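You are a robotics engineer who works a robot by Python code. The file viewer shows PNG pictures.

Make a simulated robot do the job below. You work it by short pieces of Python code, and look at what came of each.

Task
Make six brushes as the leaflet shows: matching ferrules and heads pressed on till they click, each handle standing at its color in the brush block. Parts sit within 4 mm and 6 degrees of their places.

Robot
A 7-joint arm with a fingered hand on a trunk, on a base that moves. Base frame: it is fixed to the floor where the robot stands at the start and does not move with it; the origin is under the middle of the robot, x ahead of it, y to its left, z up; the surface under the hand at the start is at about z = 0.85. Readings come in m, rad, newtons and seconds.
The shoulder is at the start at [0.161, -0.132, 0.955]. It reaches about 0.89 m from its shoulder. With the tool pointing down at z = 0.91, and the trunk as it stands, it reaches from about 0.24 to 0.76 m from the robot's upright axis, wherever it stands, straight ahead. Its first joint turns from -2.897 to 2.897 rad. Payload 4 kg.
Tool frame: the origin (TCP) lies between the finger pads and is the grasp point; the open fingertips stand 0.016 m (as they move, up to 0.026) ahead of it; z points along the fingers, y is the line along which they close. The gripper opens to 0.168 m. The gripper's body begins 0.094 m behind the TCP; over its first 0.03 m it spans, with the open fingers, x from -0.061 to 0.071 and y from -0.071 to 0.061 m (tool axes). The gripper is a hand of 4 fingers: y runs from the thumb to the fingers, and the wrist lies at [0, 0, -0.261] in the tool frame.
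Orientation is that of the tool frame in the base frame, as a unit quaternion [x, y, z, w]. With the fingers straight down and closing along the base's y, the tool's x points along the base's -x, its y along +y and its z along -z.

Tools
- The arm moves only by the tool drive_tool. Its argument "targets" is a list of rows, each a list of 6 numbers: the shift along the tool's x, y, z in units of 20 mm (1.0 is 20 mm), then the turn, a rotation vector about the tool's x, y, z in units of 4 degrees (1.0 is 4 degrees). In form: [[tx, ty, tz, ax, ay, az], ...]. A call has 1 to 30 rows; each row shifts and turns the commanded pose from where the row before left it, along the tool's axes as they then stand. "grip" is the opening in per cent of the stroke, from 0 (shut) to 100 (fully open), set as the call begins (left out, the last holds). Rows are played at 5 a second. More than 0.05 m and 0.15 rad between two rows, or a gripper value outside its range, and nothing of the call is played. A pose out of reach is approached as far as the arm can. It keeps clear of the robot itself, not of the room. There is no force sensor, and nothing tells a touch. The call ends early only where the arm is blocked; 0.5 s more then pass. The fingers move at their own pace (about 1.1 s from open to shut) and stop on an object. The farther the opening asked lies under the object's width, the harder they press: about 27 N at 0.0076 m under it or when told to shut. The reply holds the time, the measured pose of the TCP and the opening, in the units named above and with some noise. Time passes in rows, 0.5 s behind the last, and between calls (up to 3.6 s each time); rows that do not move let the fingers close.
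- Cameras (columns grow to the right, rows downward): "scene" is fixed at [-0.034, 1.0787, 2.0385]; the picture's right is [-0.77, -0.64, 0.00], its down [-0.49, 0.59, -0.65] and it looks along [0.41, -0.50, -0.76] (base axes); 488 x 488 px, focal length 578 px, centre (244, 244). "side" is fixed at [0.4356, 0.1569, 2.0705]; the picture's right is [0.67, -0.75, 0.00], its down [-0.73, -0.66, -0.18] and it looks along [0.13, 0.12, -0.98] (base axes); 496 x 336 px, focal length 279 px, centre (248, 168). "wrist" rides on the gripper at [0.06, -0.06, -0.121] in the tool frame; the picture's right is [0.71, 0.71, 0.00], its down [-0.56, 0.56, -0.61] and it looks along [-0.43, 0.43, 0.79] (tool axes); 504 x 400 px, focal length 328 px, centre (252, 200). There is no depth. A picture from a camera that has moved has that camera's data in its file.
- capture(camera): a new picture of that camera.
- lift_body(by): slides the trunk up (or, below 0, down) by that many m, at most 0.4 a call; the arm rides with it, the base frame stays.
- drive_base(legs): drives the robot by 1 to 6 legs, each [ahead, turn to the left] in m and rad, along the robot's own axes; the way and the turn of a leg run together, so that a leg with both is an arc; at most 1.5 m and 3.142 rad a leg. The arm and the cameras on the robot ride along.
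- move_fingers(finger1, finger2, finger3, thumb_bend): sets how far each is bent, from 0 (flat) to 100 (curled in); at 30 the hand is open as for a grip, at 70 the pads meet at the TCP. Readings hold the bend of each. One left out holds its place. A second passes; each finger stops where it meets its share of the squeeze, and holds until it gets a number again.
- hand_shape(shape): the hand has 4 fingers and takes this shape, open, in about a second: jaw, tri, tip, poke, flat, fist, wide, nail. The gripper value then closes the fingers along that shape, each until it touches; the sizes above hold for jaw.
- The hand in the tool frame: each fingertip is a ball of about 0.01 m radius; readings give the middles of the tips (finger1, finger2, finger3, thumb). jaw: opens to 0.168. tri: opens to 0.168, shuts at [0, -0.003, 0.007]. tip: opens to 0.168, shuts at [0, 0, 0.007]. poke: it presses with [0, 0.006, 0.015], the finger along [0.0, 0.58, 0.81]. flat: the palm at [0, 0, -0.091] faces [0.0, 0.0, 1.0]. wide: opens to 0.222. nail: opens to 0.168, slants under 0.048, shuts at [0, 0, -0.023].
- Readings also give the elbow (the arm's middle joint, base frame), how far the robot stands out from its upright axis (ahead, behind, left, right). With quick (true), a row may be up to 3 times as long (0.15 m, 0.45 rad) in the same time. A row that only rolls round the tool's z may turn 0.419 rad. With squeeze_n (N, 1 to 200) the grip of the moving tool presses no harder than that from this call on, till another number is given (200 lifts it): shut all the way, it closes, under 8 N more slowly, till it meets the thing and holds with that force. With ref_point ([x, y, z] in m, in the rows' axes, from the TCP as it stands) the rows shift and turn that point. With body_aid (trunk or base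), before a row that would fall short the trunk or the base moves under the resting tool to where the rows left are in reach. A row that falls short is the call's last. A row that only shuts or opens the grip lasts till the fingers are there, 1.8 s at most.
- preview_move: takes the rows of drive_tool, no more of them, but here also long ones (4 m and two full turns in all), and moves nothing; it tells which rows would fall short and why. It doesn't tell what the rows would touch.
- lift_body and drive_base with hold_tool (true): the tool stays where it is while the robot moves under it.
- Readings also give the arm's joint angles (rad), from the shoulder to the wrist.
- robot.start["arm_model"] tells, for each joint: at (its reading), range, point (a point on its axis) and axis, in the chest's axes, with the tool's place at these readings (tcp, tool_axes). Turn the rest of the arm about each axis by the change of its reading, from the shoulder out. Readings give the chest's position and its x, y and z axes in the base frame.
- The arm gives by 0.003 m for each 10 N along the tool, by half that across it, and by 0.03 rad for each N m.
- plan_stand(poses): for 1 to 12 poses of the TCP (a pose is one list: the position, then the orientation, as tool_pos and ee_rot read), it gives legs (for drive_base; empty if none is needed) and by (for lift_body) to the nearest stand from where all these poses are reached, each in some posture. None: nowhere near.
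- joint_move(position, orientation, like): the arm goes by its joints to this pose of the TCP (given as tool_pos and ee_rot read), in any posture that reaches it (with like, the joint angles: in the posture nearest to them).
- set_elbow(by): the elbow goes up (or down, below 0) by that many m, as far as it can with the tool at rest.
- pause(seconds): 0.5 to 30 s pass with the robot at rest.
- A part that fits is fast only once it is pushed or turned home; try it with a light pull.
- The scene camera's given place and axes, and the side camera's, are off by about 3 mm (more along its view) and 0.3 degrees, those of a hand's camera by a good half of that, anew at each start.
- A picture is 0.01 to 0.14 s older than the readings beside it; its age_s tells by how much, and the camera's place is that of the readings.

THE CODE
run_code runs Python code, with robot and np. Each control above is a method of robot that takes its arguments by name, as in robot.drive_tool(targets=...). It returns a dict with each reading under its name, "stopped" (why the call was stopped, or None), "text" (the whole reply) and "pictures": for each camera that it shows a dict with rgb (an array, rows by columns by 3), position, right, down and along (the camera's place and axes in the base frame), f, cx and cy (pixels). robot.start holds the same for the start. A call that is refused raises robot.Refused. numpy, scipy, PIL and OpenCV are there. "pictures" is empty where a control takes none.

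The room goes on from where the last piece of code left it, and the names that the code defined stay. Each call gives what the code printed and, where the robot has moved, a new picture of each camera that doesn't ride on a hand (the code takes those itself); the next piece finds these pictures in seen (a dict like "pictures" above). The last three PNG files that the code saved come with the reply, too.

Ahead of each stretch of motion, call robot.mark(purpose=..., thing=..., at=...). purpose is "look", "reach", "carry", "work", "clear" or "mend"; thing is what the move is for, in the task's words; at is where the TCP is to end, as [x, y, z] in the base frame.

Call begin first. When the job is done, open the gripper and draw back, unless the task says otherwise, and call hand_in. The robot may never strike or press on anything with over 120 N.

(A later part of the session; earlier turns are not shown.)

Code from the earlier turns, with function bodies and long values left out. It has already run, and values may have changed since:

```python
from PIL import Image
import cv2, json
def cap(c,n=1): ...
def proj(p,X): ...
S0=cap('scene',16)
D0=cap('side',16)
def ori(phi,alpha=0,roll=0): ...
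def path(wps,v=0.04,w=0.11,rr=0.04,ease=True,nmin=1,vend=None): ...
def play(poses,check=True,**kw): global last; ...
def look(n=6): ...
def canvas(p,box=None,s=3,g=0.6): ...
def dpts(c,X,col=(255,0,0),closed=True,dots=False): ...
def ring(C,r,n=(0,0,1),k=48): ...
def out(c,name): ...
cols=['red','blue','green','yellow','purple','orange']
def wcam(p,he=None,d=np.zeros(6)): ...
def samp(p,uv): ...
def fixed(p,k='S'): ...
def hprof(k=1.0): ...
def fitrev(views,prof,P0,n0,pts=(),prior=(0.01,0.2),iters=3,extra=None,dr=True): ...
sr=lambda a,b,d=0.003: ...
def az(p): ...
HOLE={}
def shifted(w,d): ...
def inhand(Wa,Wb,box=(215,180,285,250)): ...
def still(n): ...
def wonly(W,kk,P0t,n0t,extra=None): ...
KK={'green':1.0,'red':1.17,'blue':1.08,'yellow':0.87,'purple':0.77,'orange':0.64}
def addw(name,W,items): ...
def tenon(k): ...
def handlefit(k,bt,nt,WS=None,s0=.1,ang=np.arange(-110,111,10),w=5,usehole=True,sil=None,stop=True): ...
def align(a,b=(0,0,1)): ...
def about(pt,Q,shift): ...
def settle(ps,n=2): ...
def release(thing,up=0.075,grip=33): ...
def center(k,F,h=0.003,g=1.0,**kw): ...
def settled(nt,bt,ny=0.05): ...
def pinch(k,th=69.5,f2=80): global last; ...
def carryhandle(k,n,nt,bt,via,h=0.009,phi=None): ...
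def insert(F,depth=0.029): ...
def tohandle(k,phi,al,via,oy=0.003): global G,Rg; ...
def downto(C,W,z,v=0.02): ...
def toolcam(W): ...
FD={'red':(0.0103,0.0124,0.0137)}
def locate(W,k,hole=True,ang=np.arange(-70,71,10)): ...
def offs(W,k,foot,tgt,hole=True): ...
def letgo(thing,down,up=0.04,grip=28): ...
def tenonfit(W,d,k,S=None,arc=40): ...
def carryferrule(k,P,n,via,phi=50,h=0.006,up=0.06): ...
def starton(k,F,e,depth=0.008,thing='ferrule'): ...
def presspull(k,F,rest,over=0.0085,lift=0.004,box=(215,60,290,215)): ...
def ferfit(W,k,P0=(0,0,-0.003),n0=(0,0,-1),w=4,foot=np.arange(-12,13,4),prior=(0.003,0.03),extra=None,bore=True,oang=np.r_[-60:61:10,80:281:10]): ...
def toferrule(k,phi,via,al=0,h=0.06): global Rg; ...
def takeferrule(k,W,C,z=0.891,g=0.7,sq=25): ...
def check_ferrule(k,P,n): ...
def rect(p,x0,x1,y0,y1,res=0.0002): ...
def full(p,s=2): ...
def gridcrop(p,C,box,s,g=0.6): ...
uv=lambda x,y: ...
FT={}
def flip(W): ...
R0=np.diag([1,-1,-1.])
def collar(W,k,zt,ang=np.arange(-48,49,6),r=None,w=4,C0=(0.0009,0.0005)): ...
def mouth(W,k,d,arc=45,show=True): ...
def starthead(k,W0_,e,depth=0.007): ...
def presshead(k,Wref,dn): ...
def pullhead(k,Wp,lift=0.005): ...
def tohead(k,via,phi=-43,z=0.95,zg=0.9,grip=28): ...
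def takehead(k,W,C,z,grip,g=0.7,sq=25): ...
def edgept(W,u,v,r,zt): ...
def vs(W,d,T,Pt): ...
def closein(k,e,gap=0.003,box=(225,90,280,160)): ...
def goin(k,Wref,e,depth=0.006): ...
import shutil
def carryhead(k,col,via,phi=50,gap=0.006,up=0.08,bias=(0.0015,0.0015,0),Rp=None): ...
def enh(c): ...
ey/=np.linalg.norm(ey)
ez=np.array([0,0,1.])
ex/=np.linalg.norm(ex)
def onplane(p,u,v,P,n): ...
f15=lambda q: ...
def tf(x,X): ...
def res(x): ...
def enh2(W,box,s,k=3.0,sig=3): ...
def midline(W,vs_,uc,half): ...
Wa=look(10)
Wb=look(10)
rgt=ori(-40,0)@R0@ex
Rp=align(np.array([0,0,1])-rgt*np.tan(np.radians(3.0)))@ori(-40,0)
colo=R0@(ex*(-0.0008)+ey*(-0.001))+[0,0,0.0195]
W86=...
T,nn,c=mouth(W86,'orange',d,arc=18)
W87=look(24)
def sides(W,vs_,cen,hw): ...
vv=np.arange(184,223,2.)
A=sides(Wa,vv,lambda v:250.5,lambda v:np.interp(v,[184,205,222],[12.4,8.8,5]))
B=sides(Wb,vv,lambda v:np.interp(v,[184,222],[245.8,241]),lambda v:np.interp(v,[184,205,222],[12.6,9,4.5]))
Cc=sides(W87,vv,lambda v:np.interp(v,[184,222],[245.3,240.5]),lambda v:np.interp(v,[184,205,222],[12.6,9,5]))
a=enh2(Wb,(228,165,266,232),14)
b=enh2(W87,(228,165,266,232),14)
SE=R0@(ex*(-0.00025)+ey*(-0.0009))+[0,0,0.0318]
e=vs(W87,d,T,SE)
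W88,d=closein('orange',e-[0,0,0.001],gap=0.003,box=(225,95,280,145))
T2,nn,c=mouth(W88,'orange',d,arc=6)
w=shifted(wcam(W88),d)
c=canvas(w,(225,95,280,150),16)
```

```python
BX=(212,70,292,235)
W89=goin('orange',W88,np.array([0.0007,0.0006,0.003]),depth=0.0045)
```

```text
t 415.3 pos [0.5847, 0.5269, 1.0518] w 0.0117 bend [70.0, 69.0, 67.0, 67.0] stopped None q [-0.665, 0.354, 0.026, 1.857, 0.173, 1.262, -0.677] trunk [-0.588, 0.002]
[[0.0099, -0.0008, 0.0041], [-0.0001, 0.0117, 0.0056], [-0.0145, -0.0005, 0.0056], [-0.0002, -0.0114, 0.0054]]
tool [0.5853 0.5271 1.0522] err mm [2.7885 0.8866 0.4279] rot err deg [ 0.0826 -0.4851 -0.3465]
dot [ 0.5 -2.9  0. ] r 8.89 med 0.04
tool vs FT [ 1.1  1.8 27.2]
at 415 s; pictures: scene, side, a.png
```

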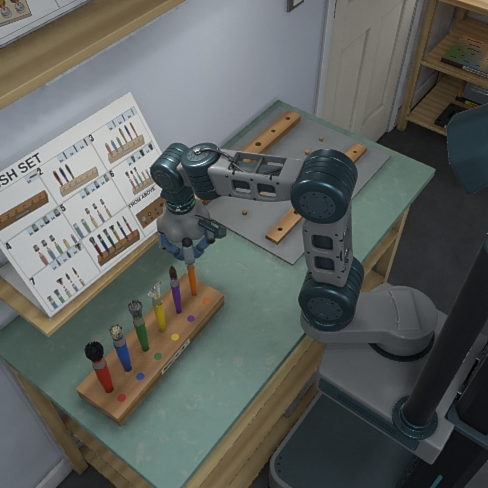

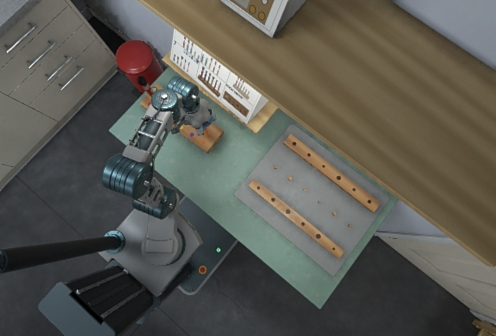

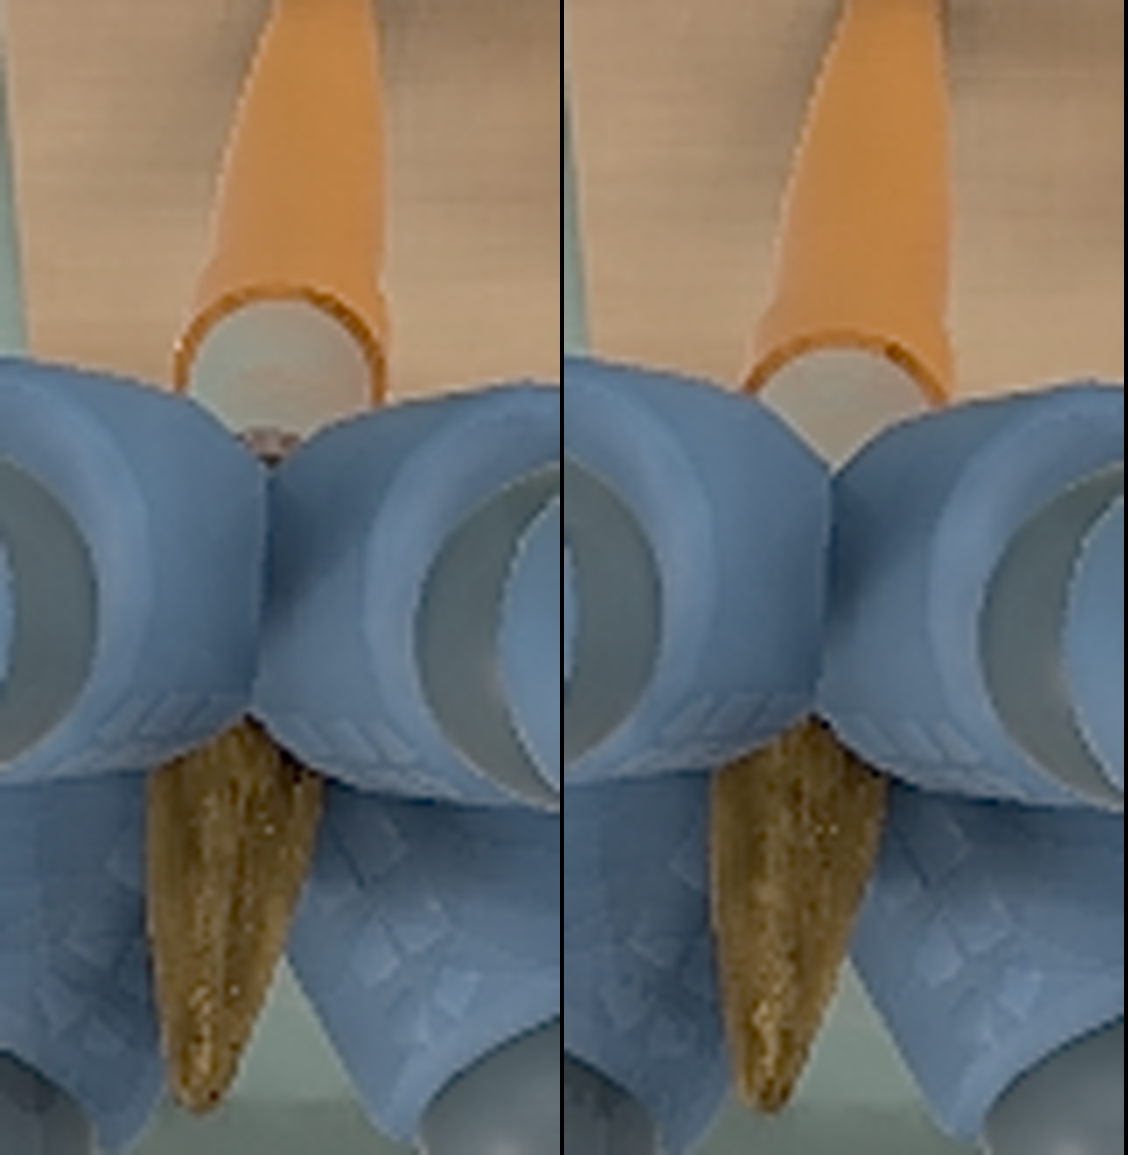

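```python
Wp=presshead('orange',W89,0.016);shutil.copy('a.png','b.png')
Wl=pullhead('orange',Wp,0.006)
print('ferrule band shift px',inhand(Wp,Wl,(240,112,266,132)),'tuft',inhand(Wp,Wl,(228,185,262,232)))
out([canvas(Wp,(212,40,292,235),6),canvas(Wl,(212,40,292,235),6)],'a.png')
```

```text
t 416.6 pos [0.586, 0.5267, 1.0451] w 0.0125 bend [71.0, 69.0, 67.0, 67.0] stopped None q [-0.665, 0.358, 0.033, 1.878, 0.157, 1.225, -0.665] trunk [-0.588, 0.002]
[[0.0091, -0.0003, 0.0038], [-0.0001, 0.0117, 0.0056], [-0.015, 0.0004, 0.0057], [-0.0002, -0.0114, 0.0054]]
tool [0.5857 0.5265 1.0458] err mm [ 3.1904  0.2839 10.0297] rot err deg [ 0.1482 -1.012  -0.3704]
dot [ 0.9 -1.5  0. ] r 8.94 med 0.04
tool vs FT [ 1.8  2.5 20.8]
t 417.5 pos [0.5849, 0.5267, 1.0497] w 0.0119 bend [71.0, 69.0, 67.0, 67.0] stopped None q [-0.661, 0.351, 0.026, 1.862, 0.169, 1.257, -0.672] trunk [-0.588, 0.002]
[[0.0091, -0.0003, 0.0038], [-0.0001, 0.0117, 0.0056], [-0.015, 0.0004, 0.0057], [-0.0002, -0.0114, 0.0054]]
tool [0.5853 0.527  1.0514] err mm [2.8169 0.8532 0.3158] rot err deg [ 0.0433 -0.4509 -0.3805]
dot [ 0.7 -2.3  0. ] r 8.92 med 0.04
tool vs FT [ 1.3  2.3 26.4]
ferrule band shift px [ 0.79 -0.01] tuft [-0.57  0.28]
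at 418 s; pictures: scene, side, b.png, a.png
```

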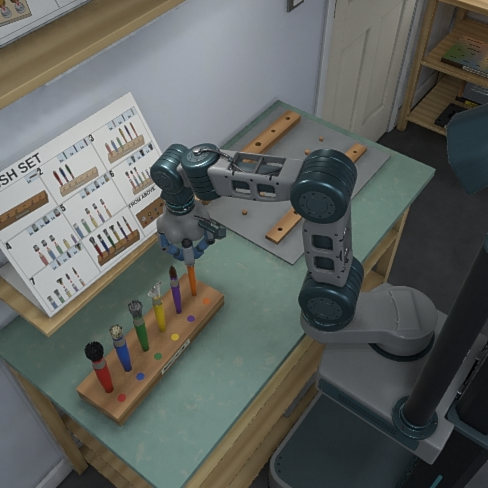

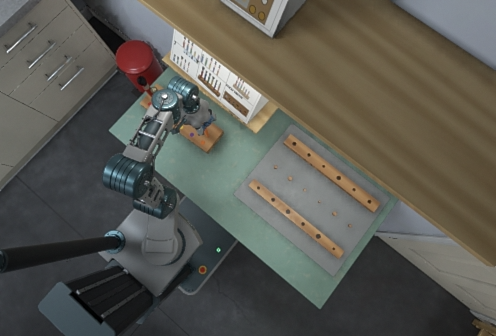

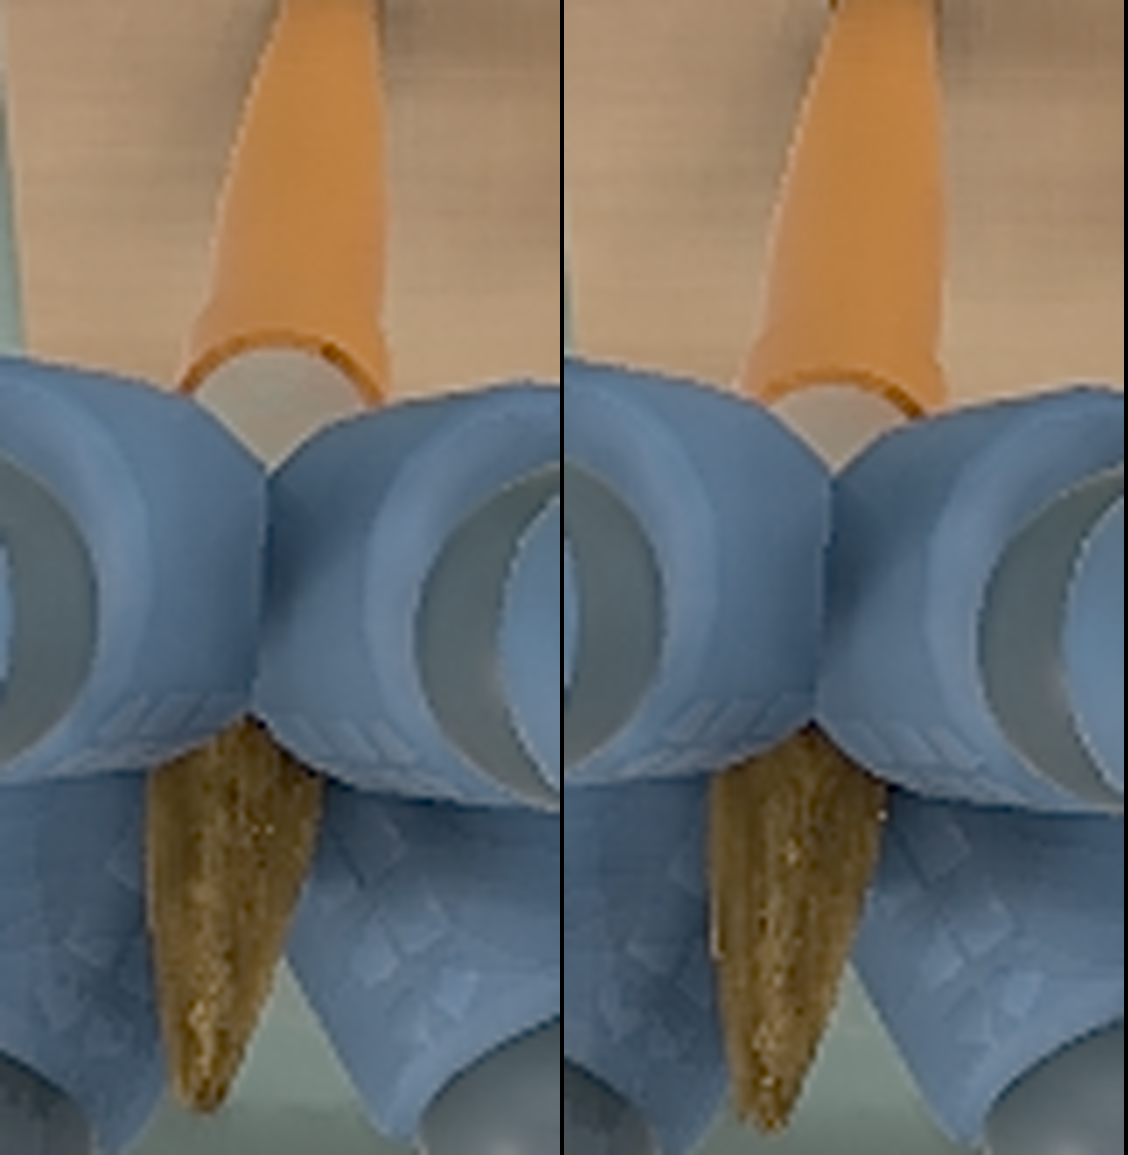

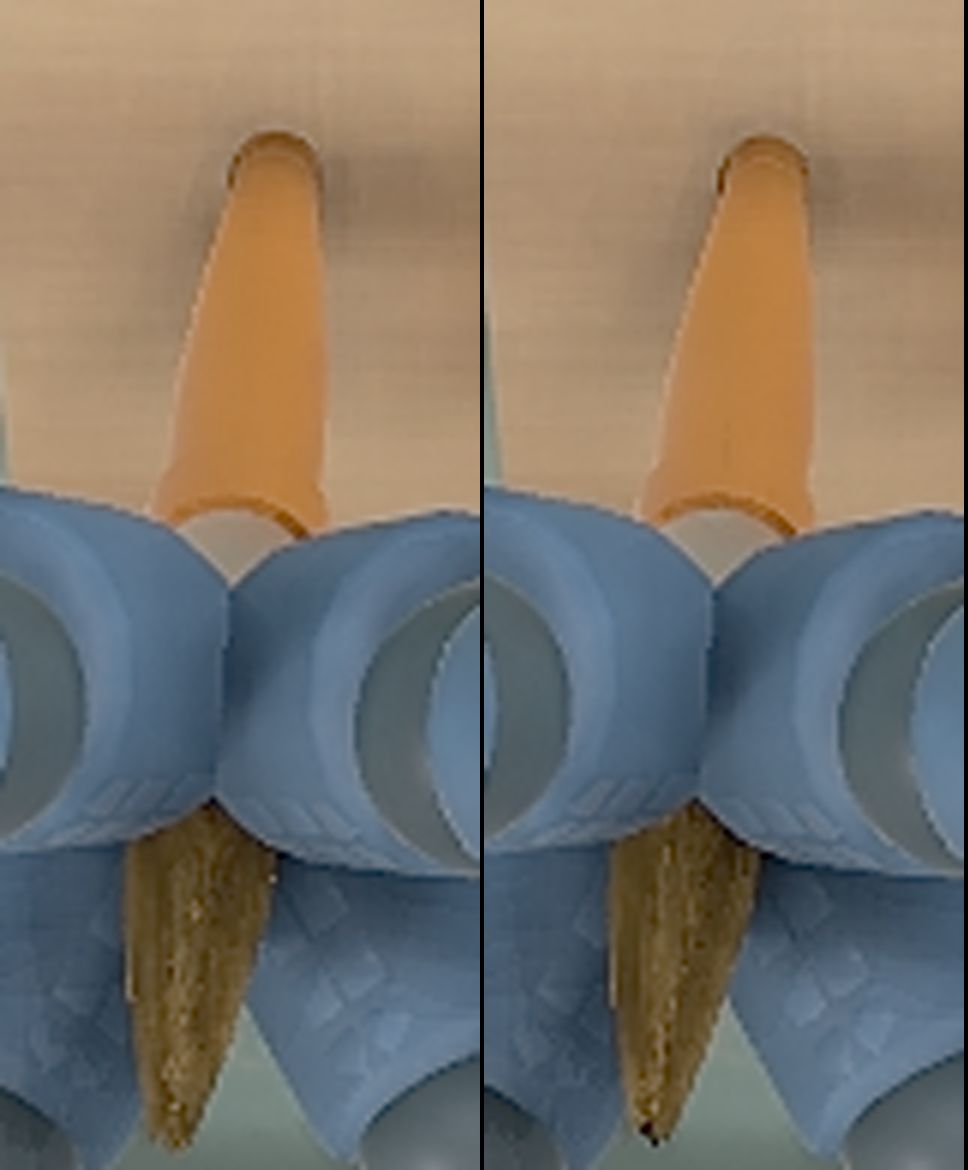

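```python
letgo('orange head',0.0052,up=0.06,grip=30)
W90=look(10);out(canvas(W90,(140,0,430,200),6),'b.png')
end=np.array([0.50,0.36,1.15])
robot.mark(purpose='clear',thing='brushes in the block',at=end.tolist())
play(path([(end,ori(-40,0))]),grip=60)
S91=cap('scene',20);D91=cap('side',20)
out([canvas(S91,(65,240,235,430),6,0.7),canvas(D91,(130,65,230,160),8,1.0)],'a.png')
```

```text
t 418.2 pos [0.5856, 0.5265, 1.0439] w 0.012 bend [71.0, 69.0, 67.0, 67.0] stopped None q [-0.661, 0.353, 0.033, 1.871, 0.161, 1.241, -0.667] trunk [-0.588, 0.002]
t 420.9 pos [0.5855, 0.5252, 1.1045] w 0.0512 bend [58.0, 58.0, 58.0, 58.0] stopped None q [-0.634, 0.26, 0.012, 1.689, 0.396, 1.44, -0.843] trunk [-0.588, 0.002]
tool [0.585  0.5258 1.1058] err mm [ 2.5448 -0.36   -0.0895] rot err deg [ 0.279  -0.5106 -0.4526]
t 423.2 pos [0.5003, 0.3604, 1.1472] w 0.1002 bend [46.0, 46.0, 46.0, 46.0] stopped None q [-0.92, 1.321, -0.152, 1.71, 0.14, 1.581, -1.37] trunk [-0.588, 0.002]
at 423 s; pictures: scene, side, b.png, a.png
```

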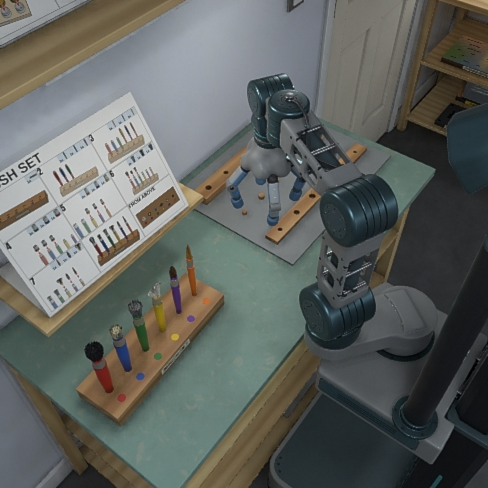

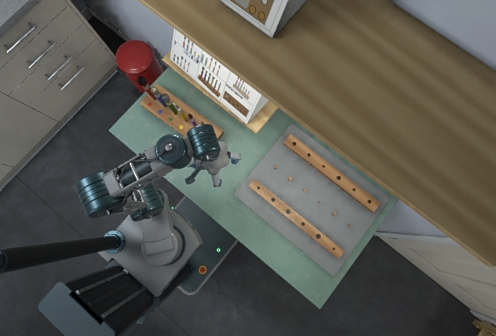

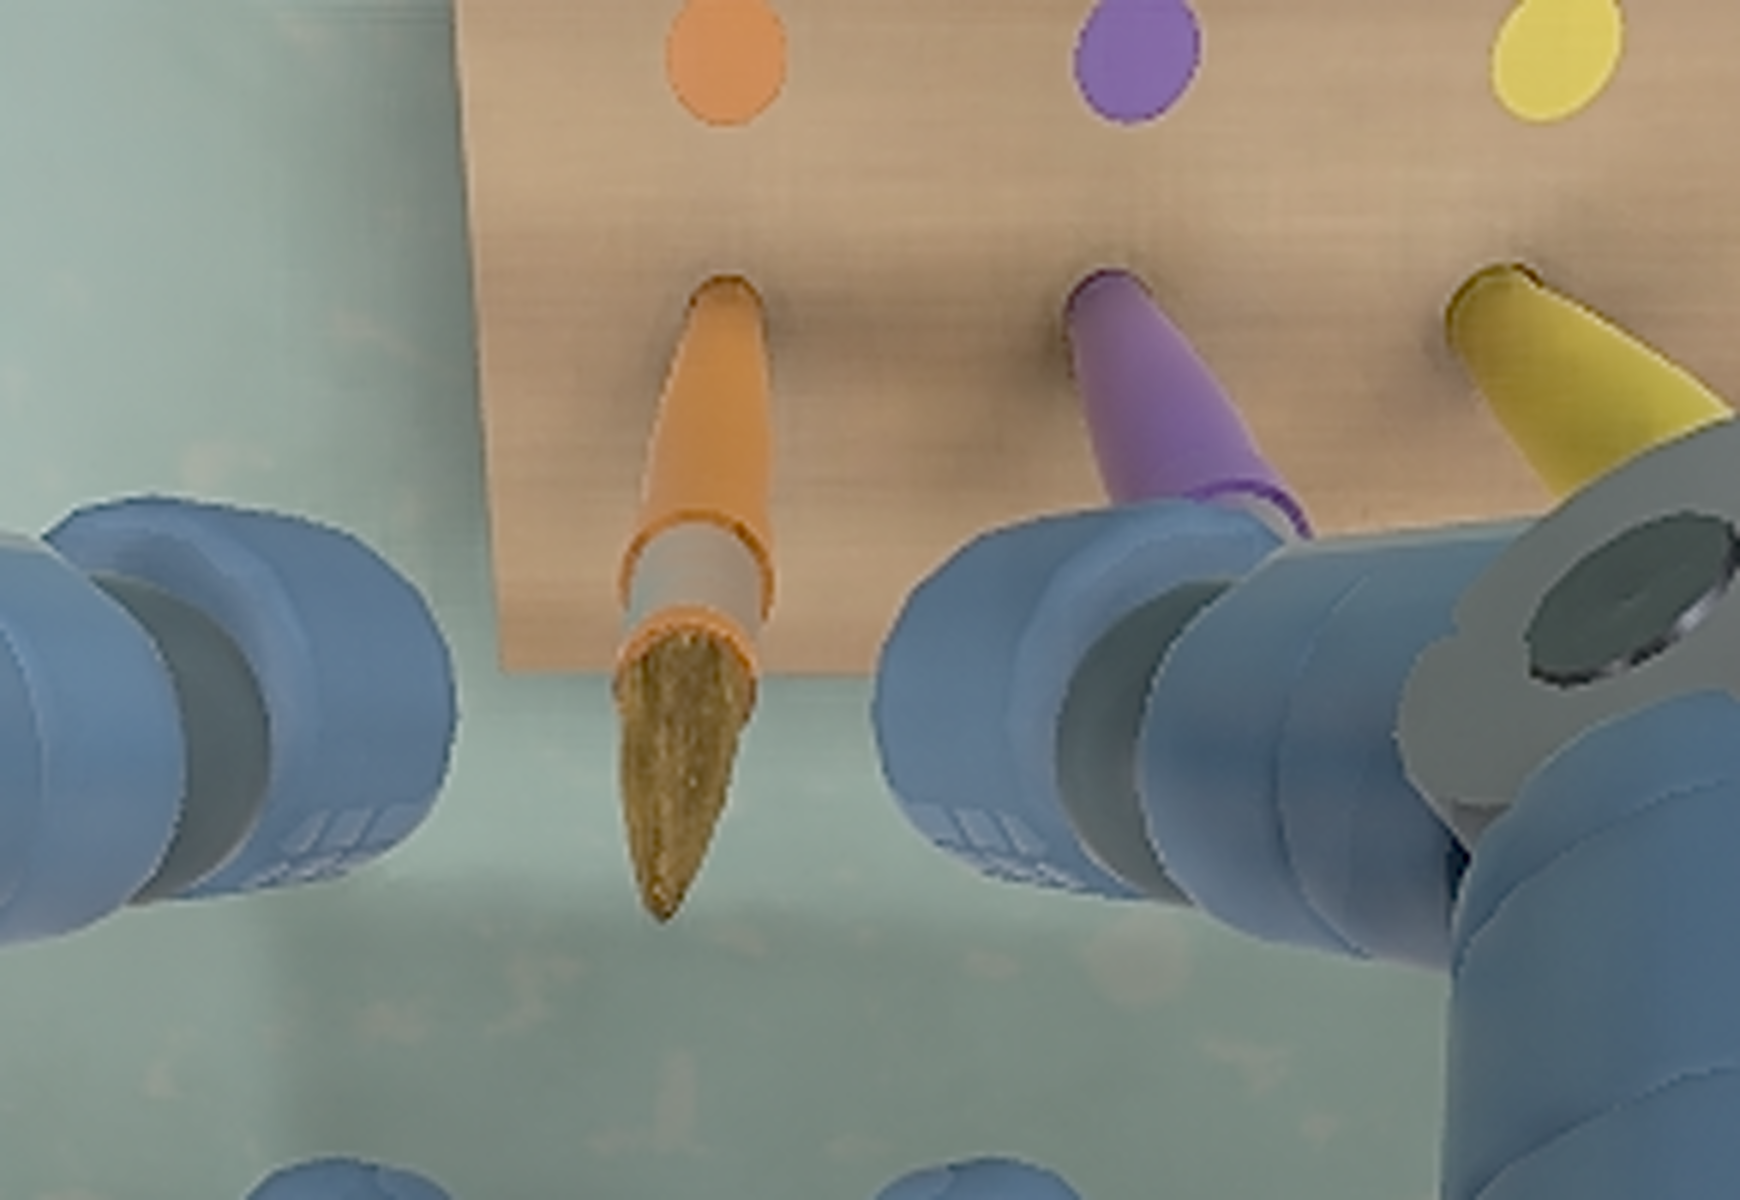

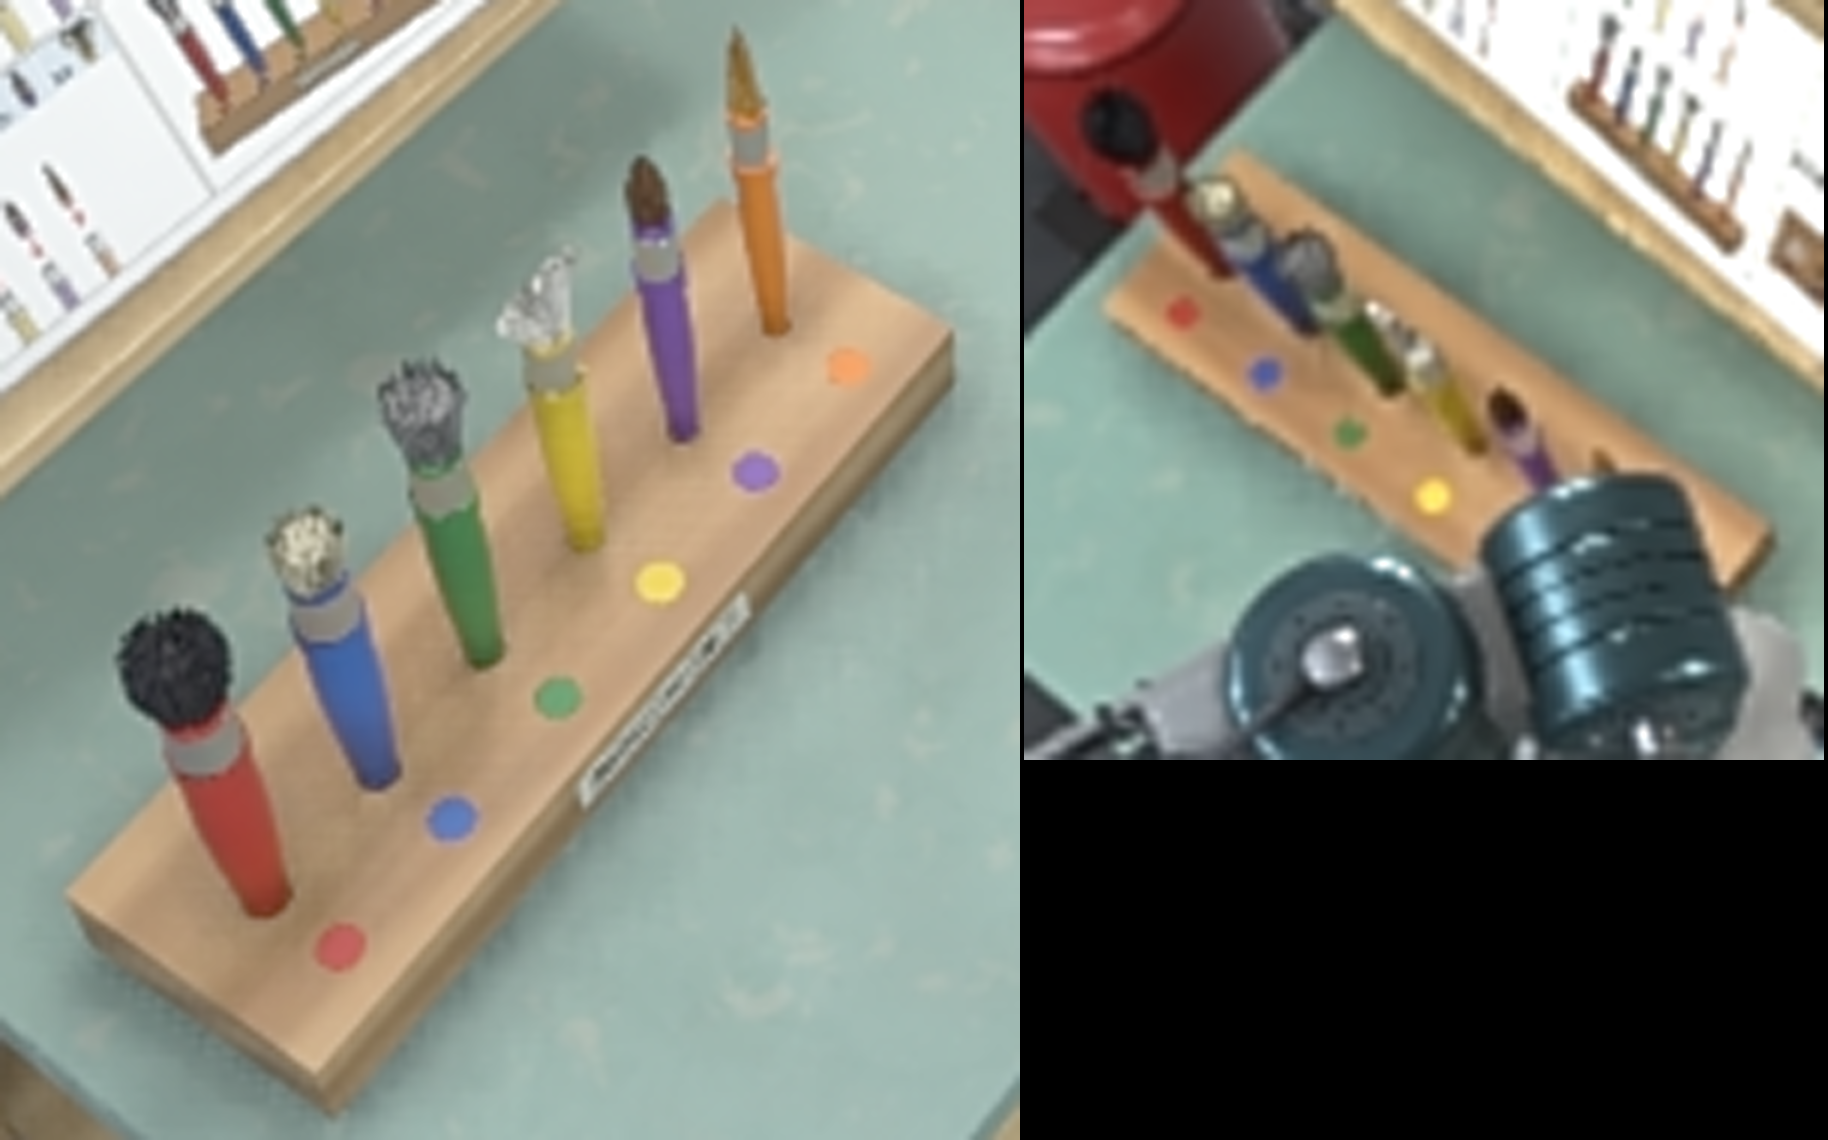

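```python
s=fixed(S91);dd=fixed(D91,'D')
for k in cols:
    hp=hprof(KK[k]);V=[dict(p=s,sil=[(sr(.045,.125),1),(sr(.045,.125),-1)],w=1.5,sig=0.3)]
    print(k,end=' ');P,n=fitrev(V,lambda t:hp(t+0.0212),FT[k],[0,0,1],dr=0.001,prior=(0.003,0.03),extra=lambda P,n:np.r_[(P-n*0.1327-HOLE[k])[:2]/0.0007,(P[2]-1.025)/0.0005]);print('   top off mm',((P-FT[k])*1e3).round(1))
T_=FT['yellow'];u=proj(s,T_+[0,0,0.02]);u2=proj(dd,T_+[0,0,0.02])
c1=canvas(s,(u[0]-16,u[1]-16,u[0]+16,u[1]+16),24,0.8);c2=canvas(dd,(u2[0]-11,u2[1]-11,u2[0]+11,u2[1]+11),35,1.0)
for yaw,col in((95.3,(255,0,0)),(89.3,(0,0,255)),(101.3,(0,160,0))):
    a1=np.array([np.cos(np.radians(yaw)),np.sin(np.radians(yaw)),0])
    for c in(c1,c2): dpts(c,[T_+[0,0,h]+a1*t for t,h in((-0.0218,0.026),(-0.013,0.035),(0.013,0.035),(0.0218,0.026))],col,closed=False)
out([c1,c2],'a.png')
df=lambda a,b:np.clip(np.abs(a['rgbf']/a['rgbf'].mean()-b['rgbf']/b['rgbf'].mean())*400,0,255).astype(np.uint8)
Image.fromarray(np.hstack([cv2.resize(df(S0,S91),(800,800)),cv2.resize(np.pad(df(D0,D91),((0,160),(0,0),(0,0))),(800,800))])).save('b.png')
```

```text
red fit P [0.5571 0.8218 1.025 ] n [0.0015 0.001  1.    ] lean deg 0.1 sd mm [2.22 0.99 0.49] sd deg [0.97 0.45] dr [-0.19] med px [0.04]
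   top off mm [ 0.3  0.4 -0. ]
blue fit P [0.5624 0.7618 1.025 ] n [-0.0003 -0.0018  1.    ] lean deg 0.1 sd mm [2.13 1.16 0.49] sd deg [0.93 0.53] dr [-0.24] med px [0.04]
   top off mm [ 0.  -0.1  0. ]
green fit P [0.5682 0.7021 1.025 ] n [ 0.0009 -0.0012  1.    ] lean deg 0.1 sd mm [2.05 1.3  0.49] sd deg [0.9  0.59] dr [-0.51] med px [0.02]
   top off mm [ 0.2 -0.   0. ]
yellow fit P [0.5732 0.6416 1.025 ] n [-0.0008 -0.0007  1.    ] lean deg 0.1 sd mm [1.98 1.44 0.49] sd deg [0.87 0.65] dr [-0.35] med px [0.05]
   top off mm [-0.4 -0.5 -0. ]
purple fit P [0.5788 0.5817 1.025 ] n [-0.0009 -0.002   1.    ] lean deg 0.1 sd mm [1.9  1.56 0.49] sd deg [0.84 0.7 ] dr [-0.03] med px [0.03]
   top off mm [-0.4 -0.6 -0. ]
orange fit P [0.5854 0.523  1.025 ] n [0.0029 0.0024 1.    ] lean deg 0.2 sd mm [1.86 1.66 0.49] sd deg [0.82 0.74] dr [-0.02] med px [0.04]
   top off mm [ 0.6  0.6 -0. ]
at 423 s; pictures: a.png, b.png
```

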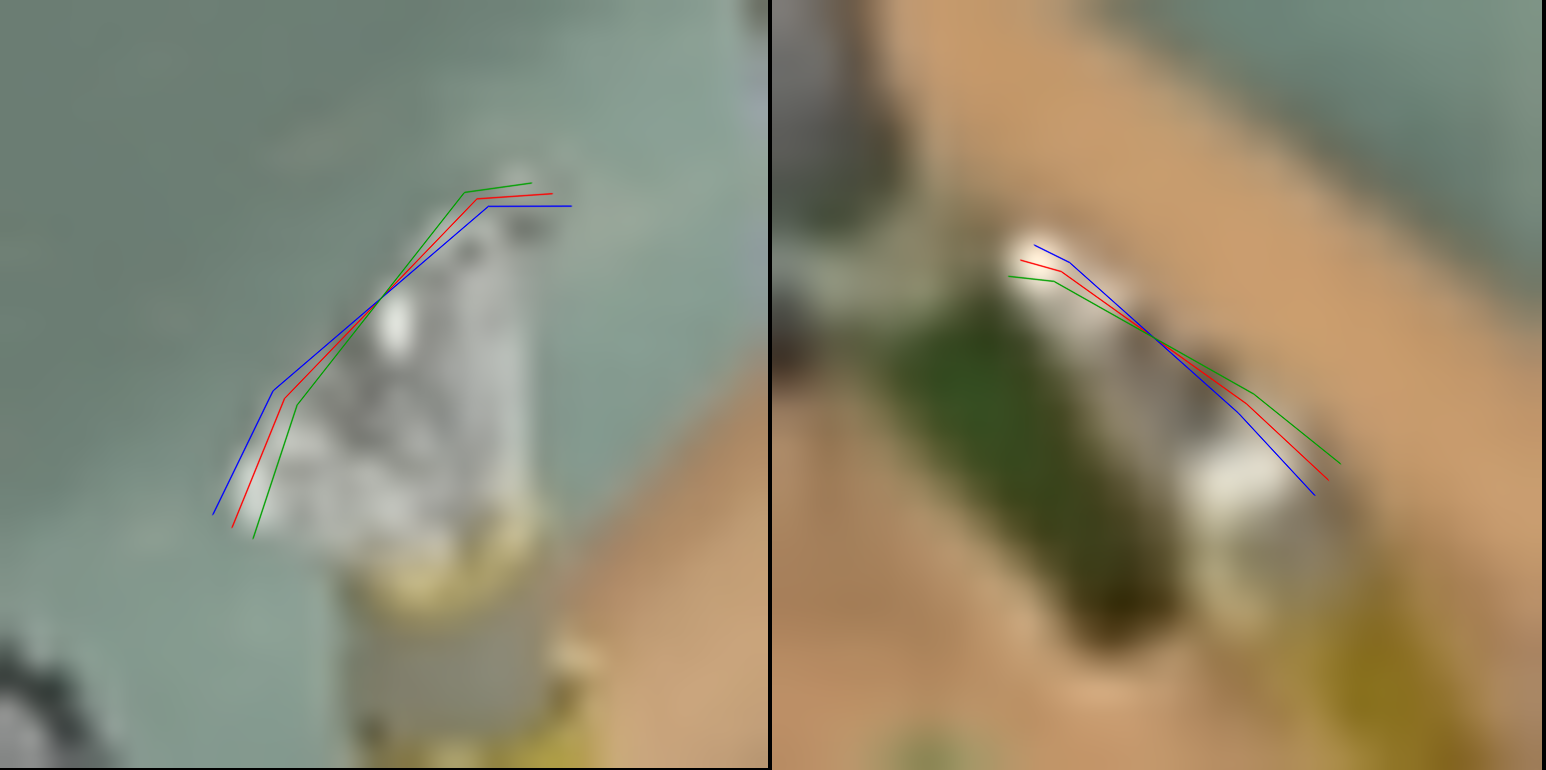

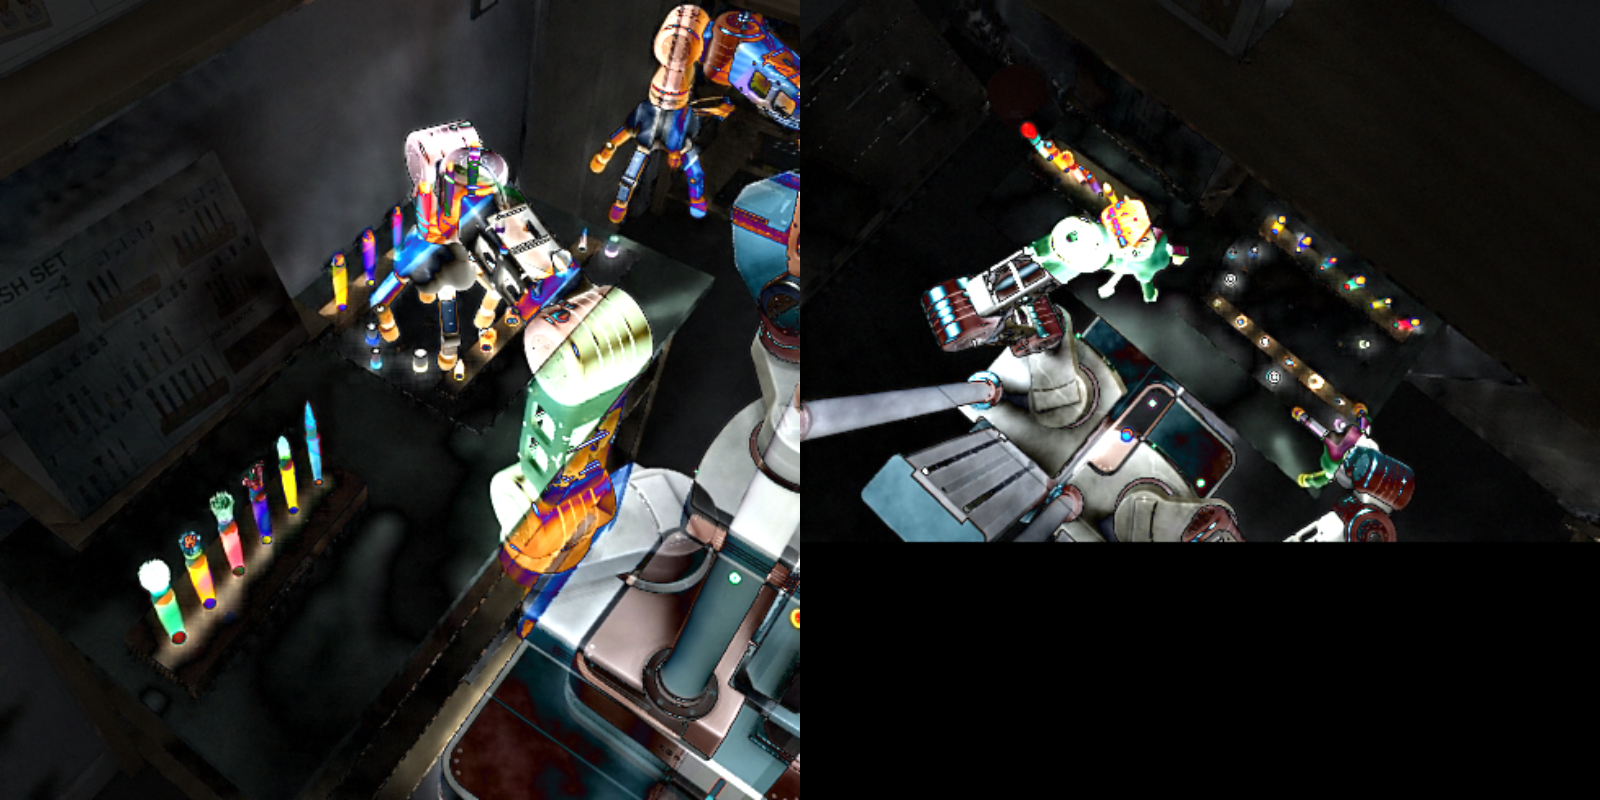

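Request:
hand_in()

```text
Handed in.
```

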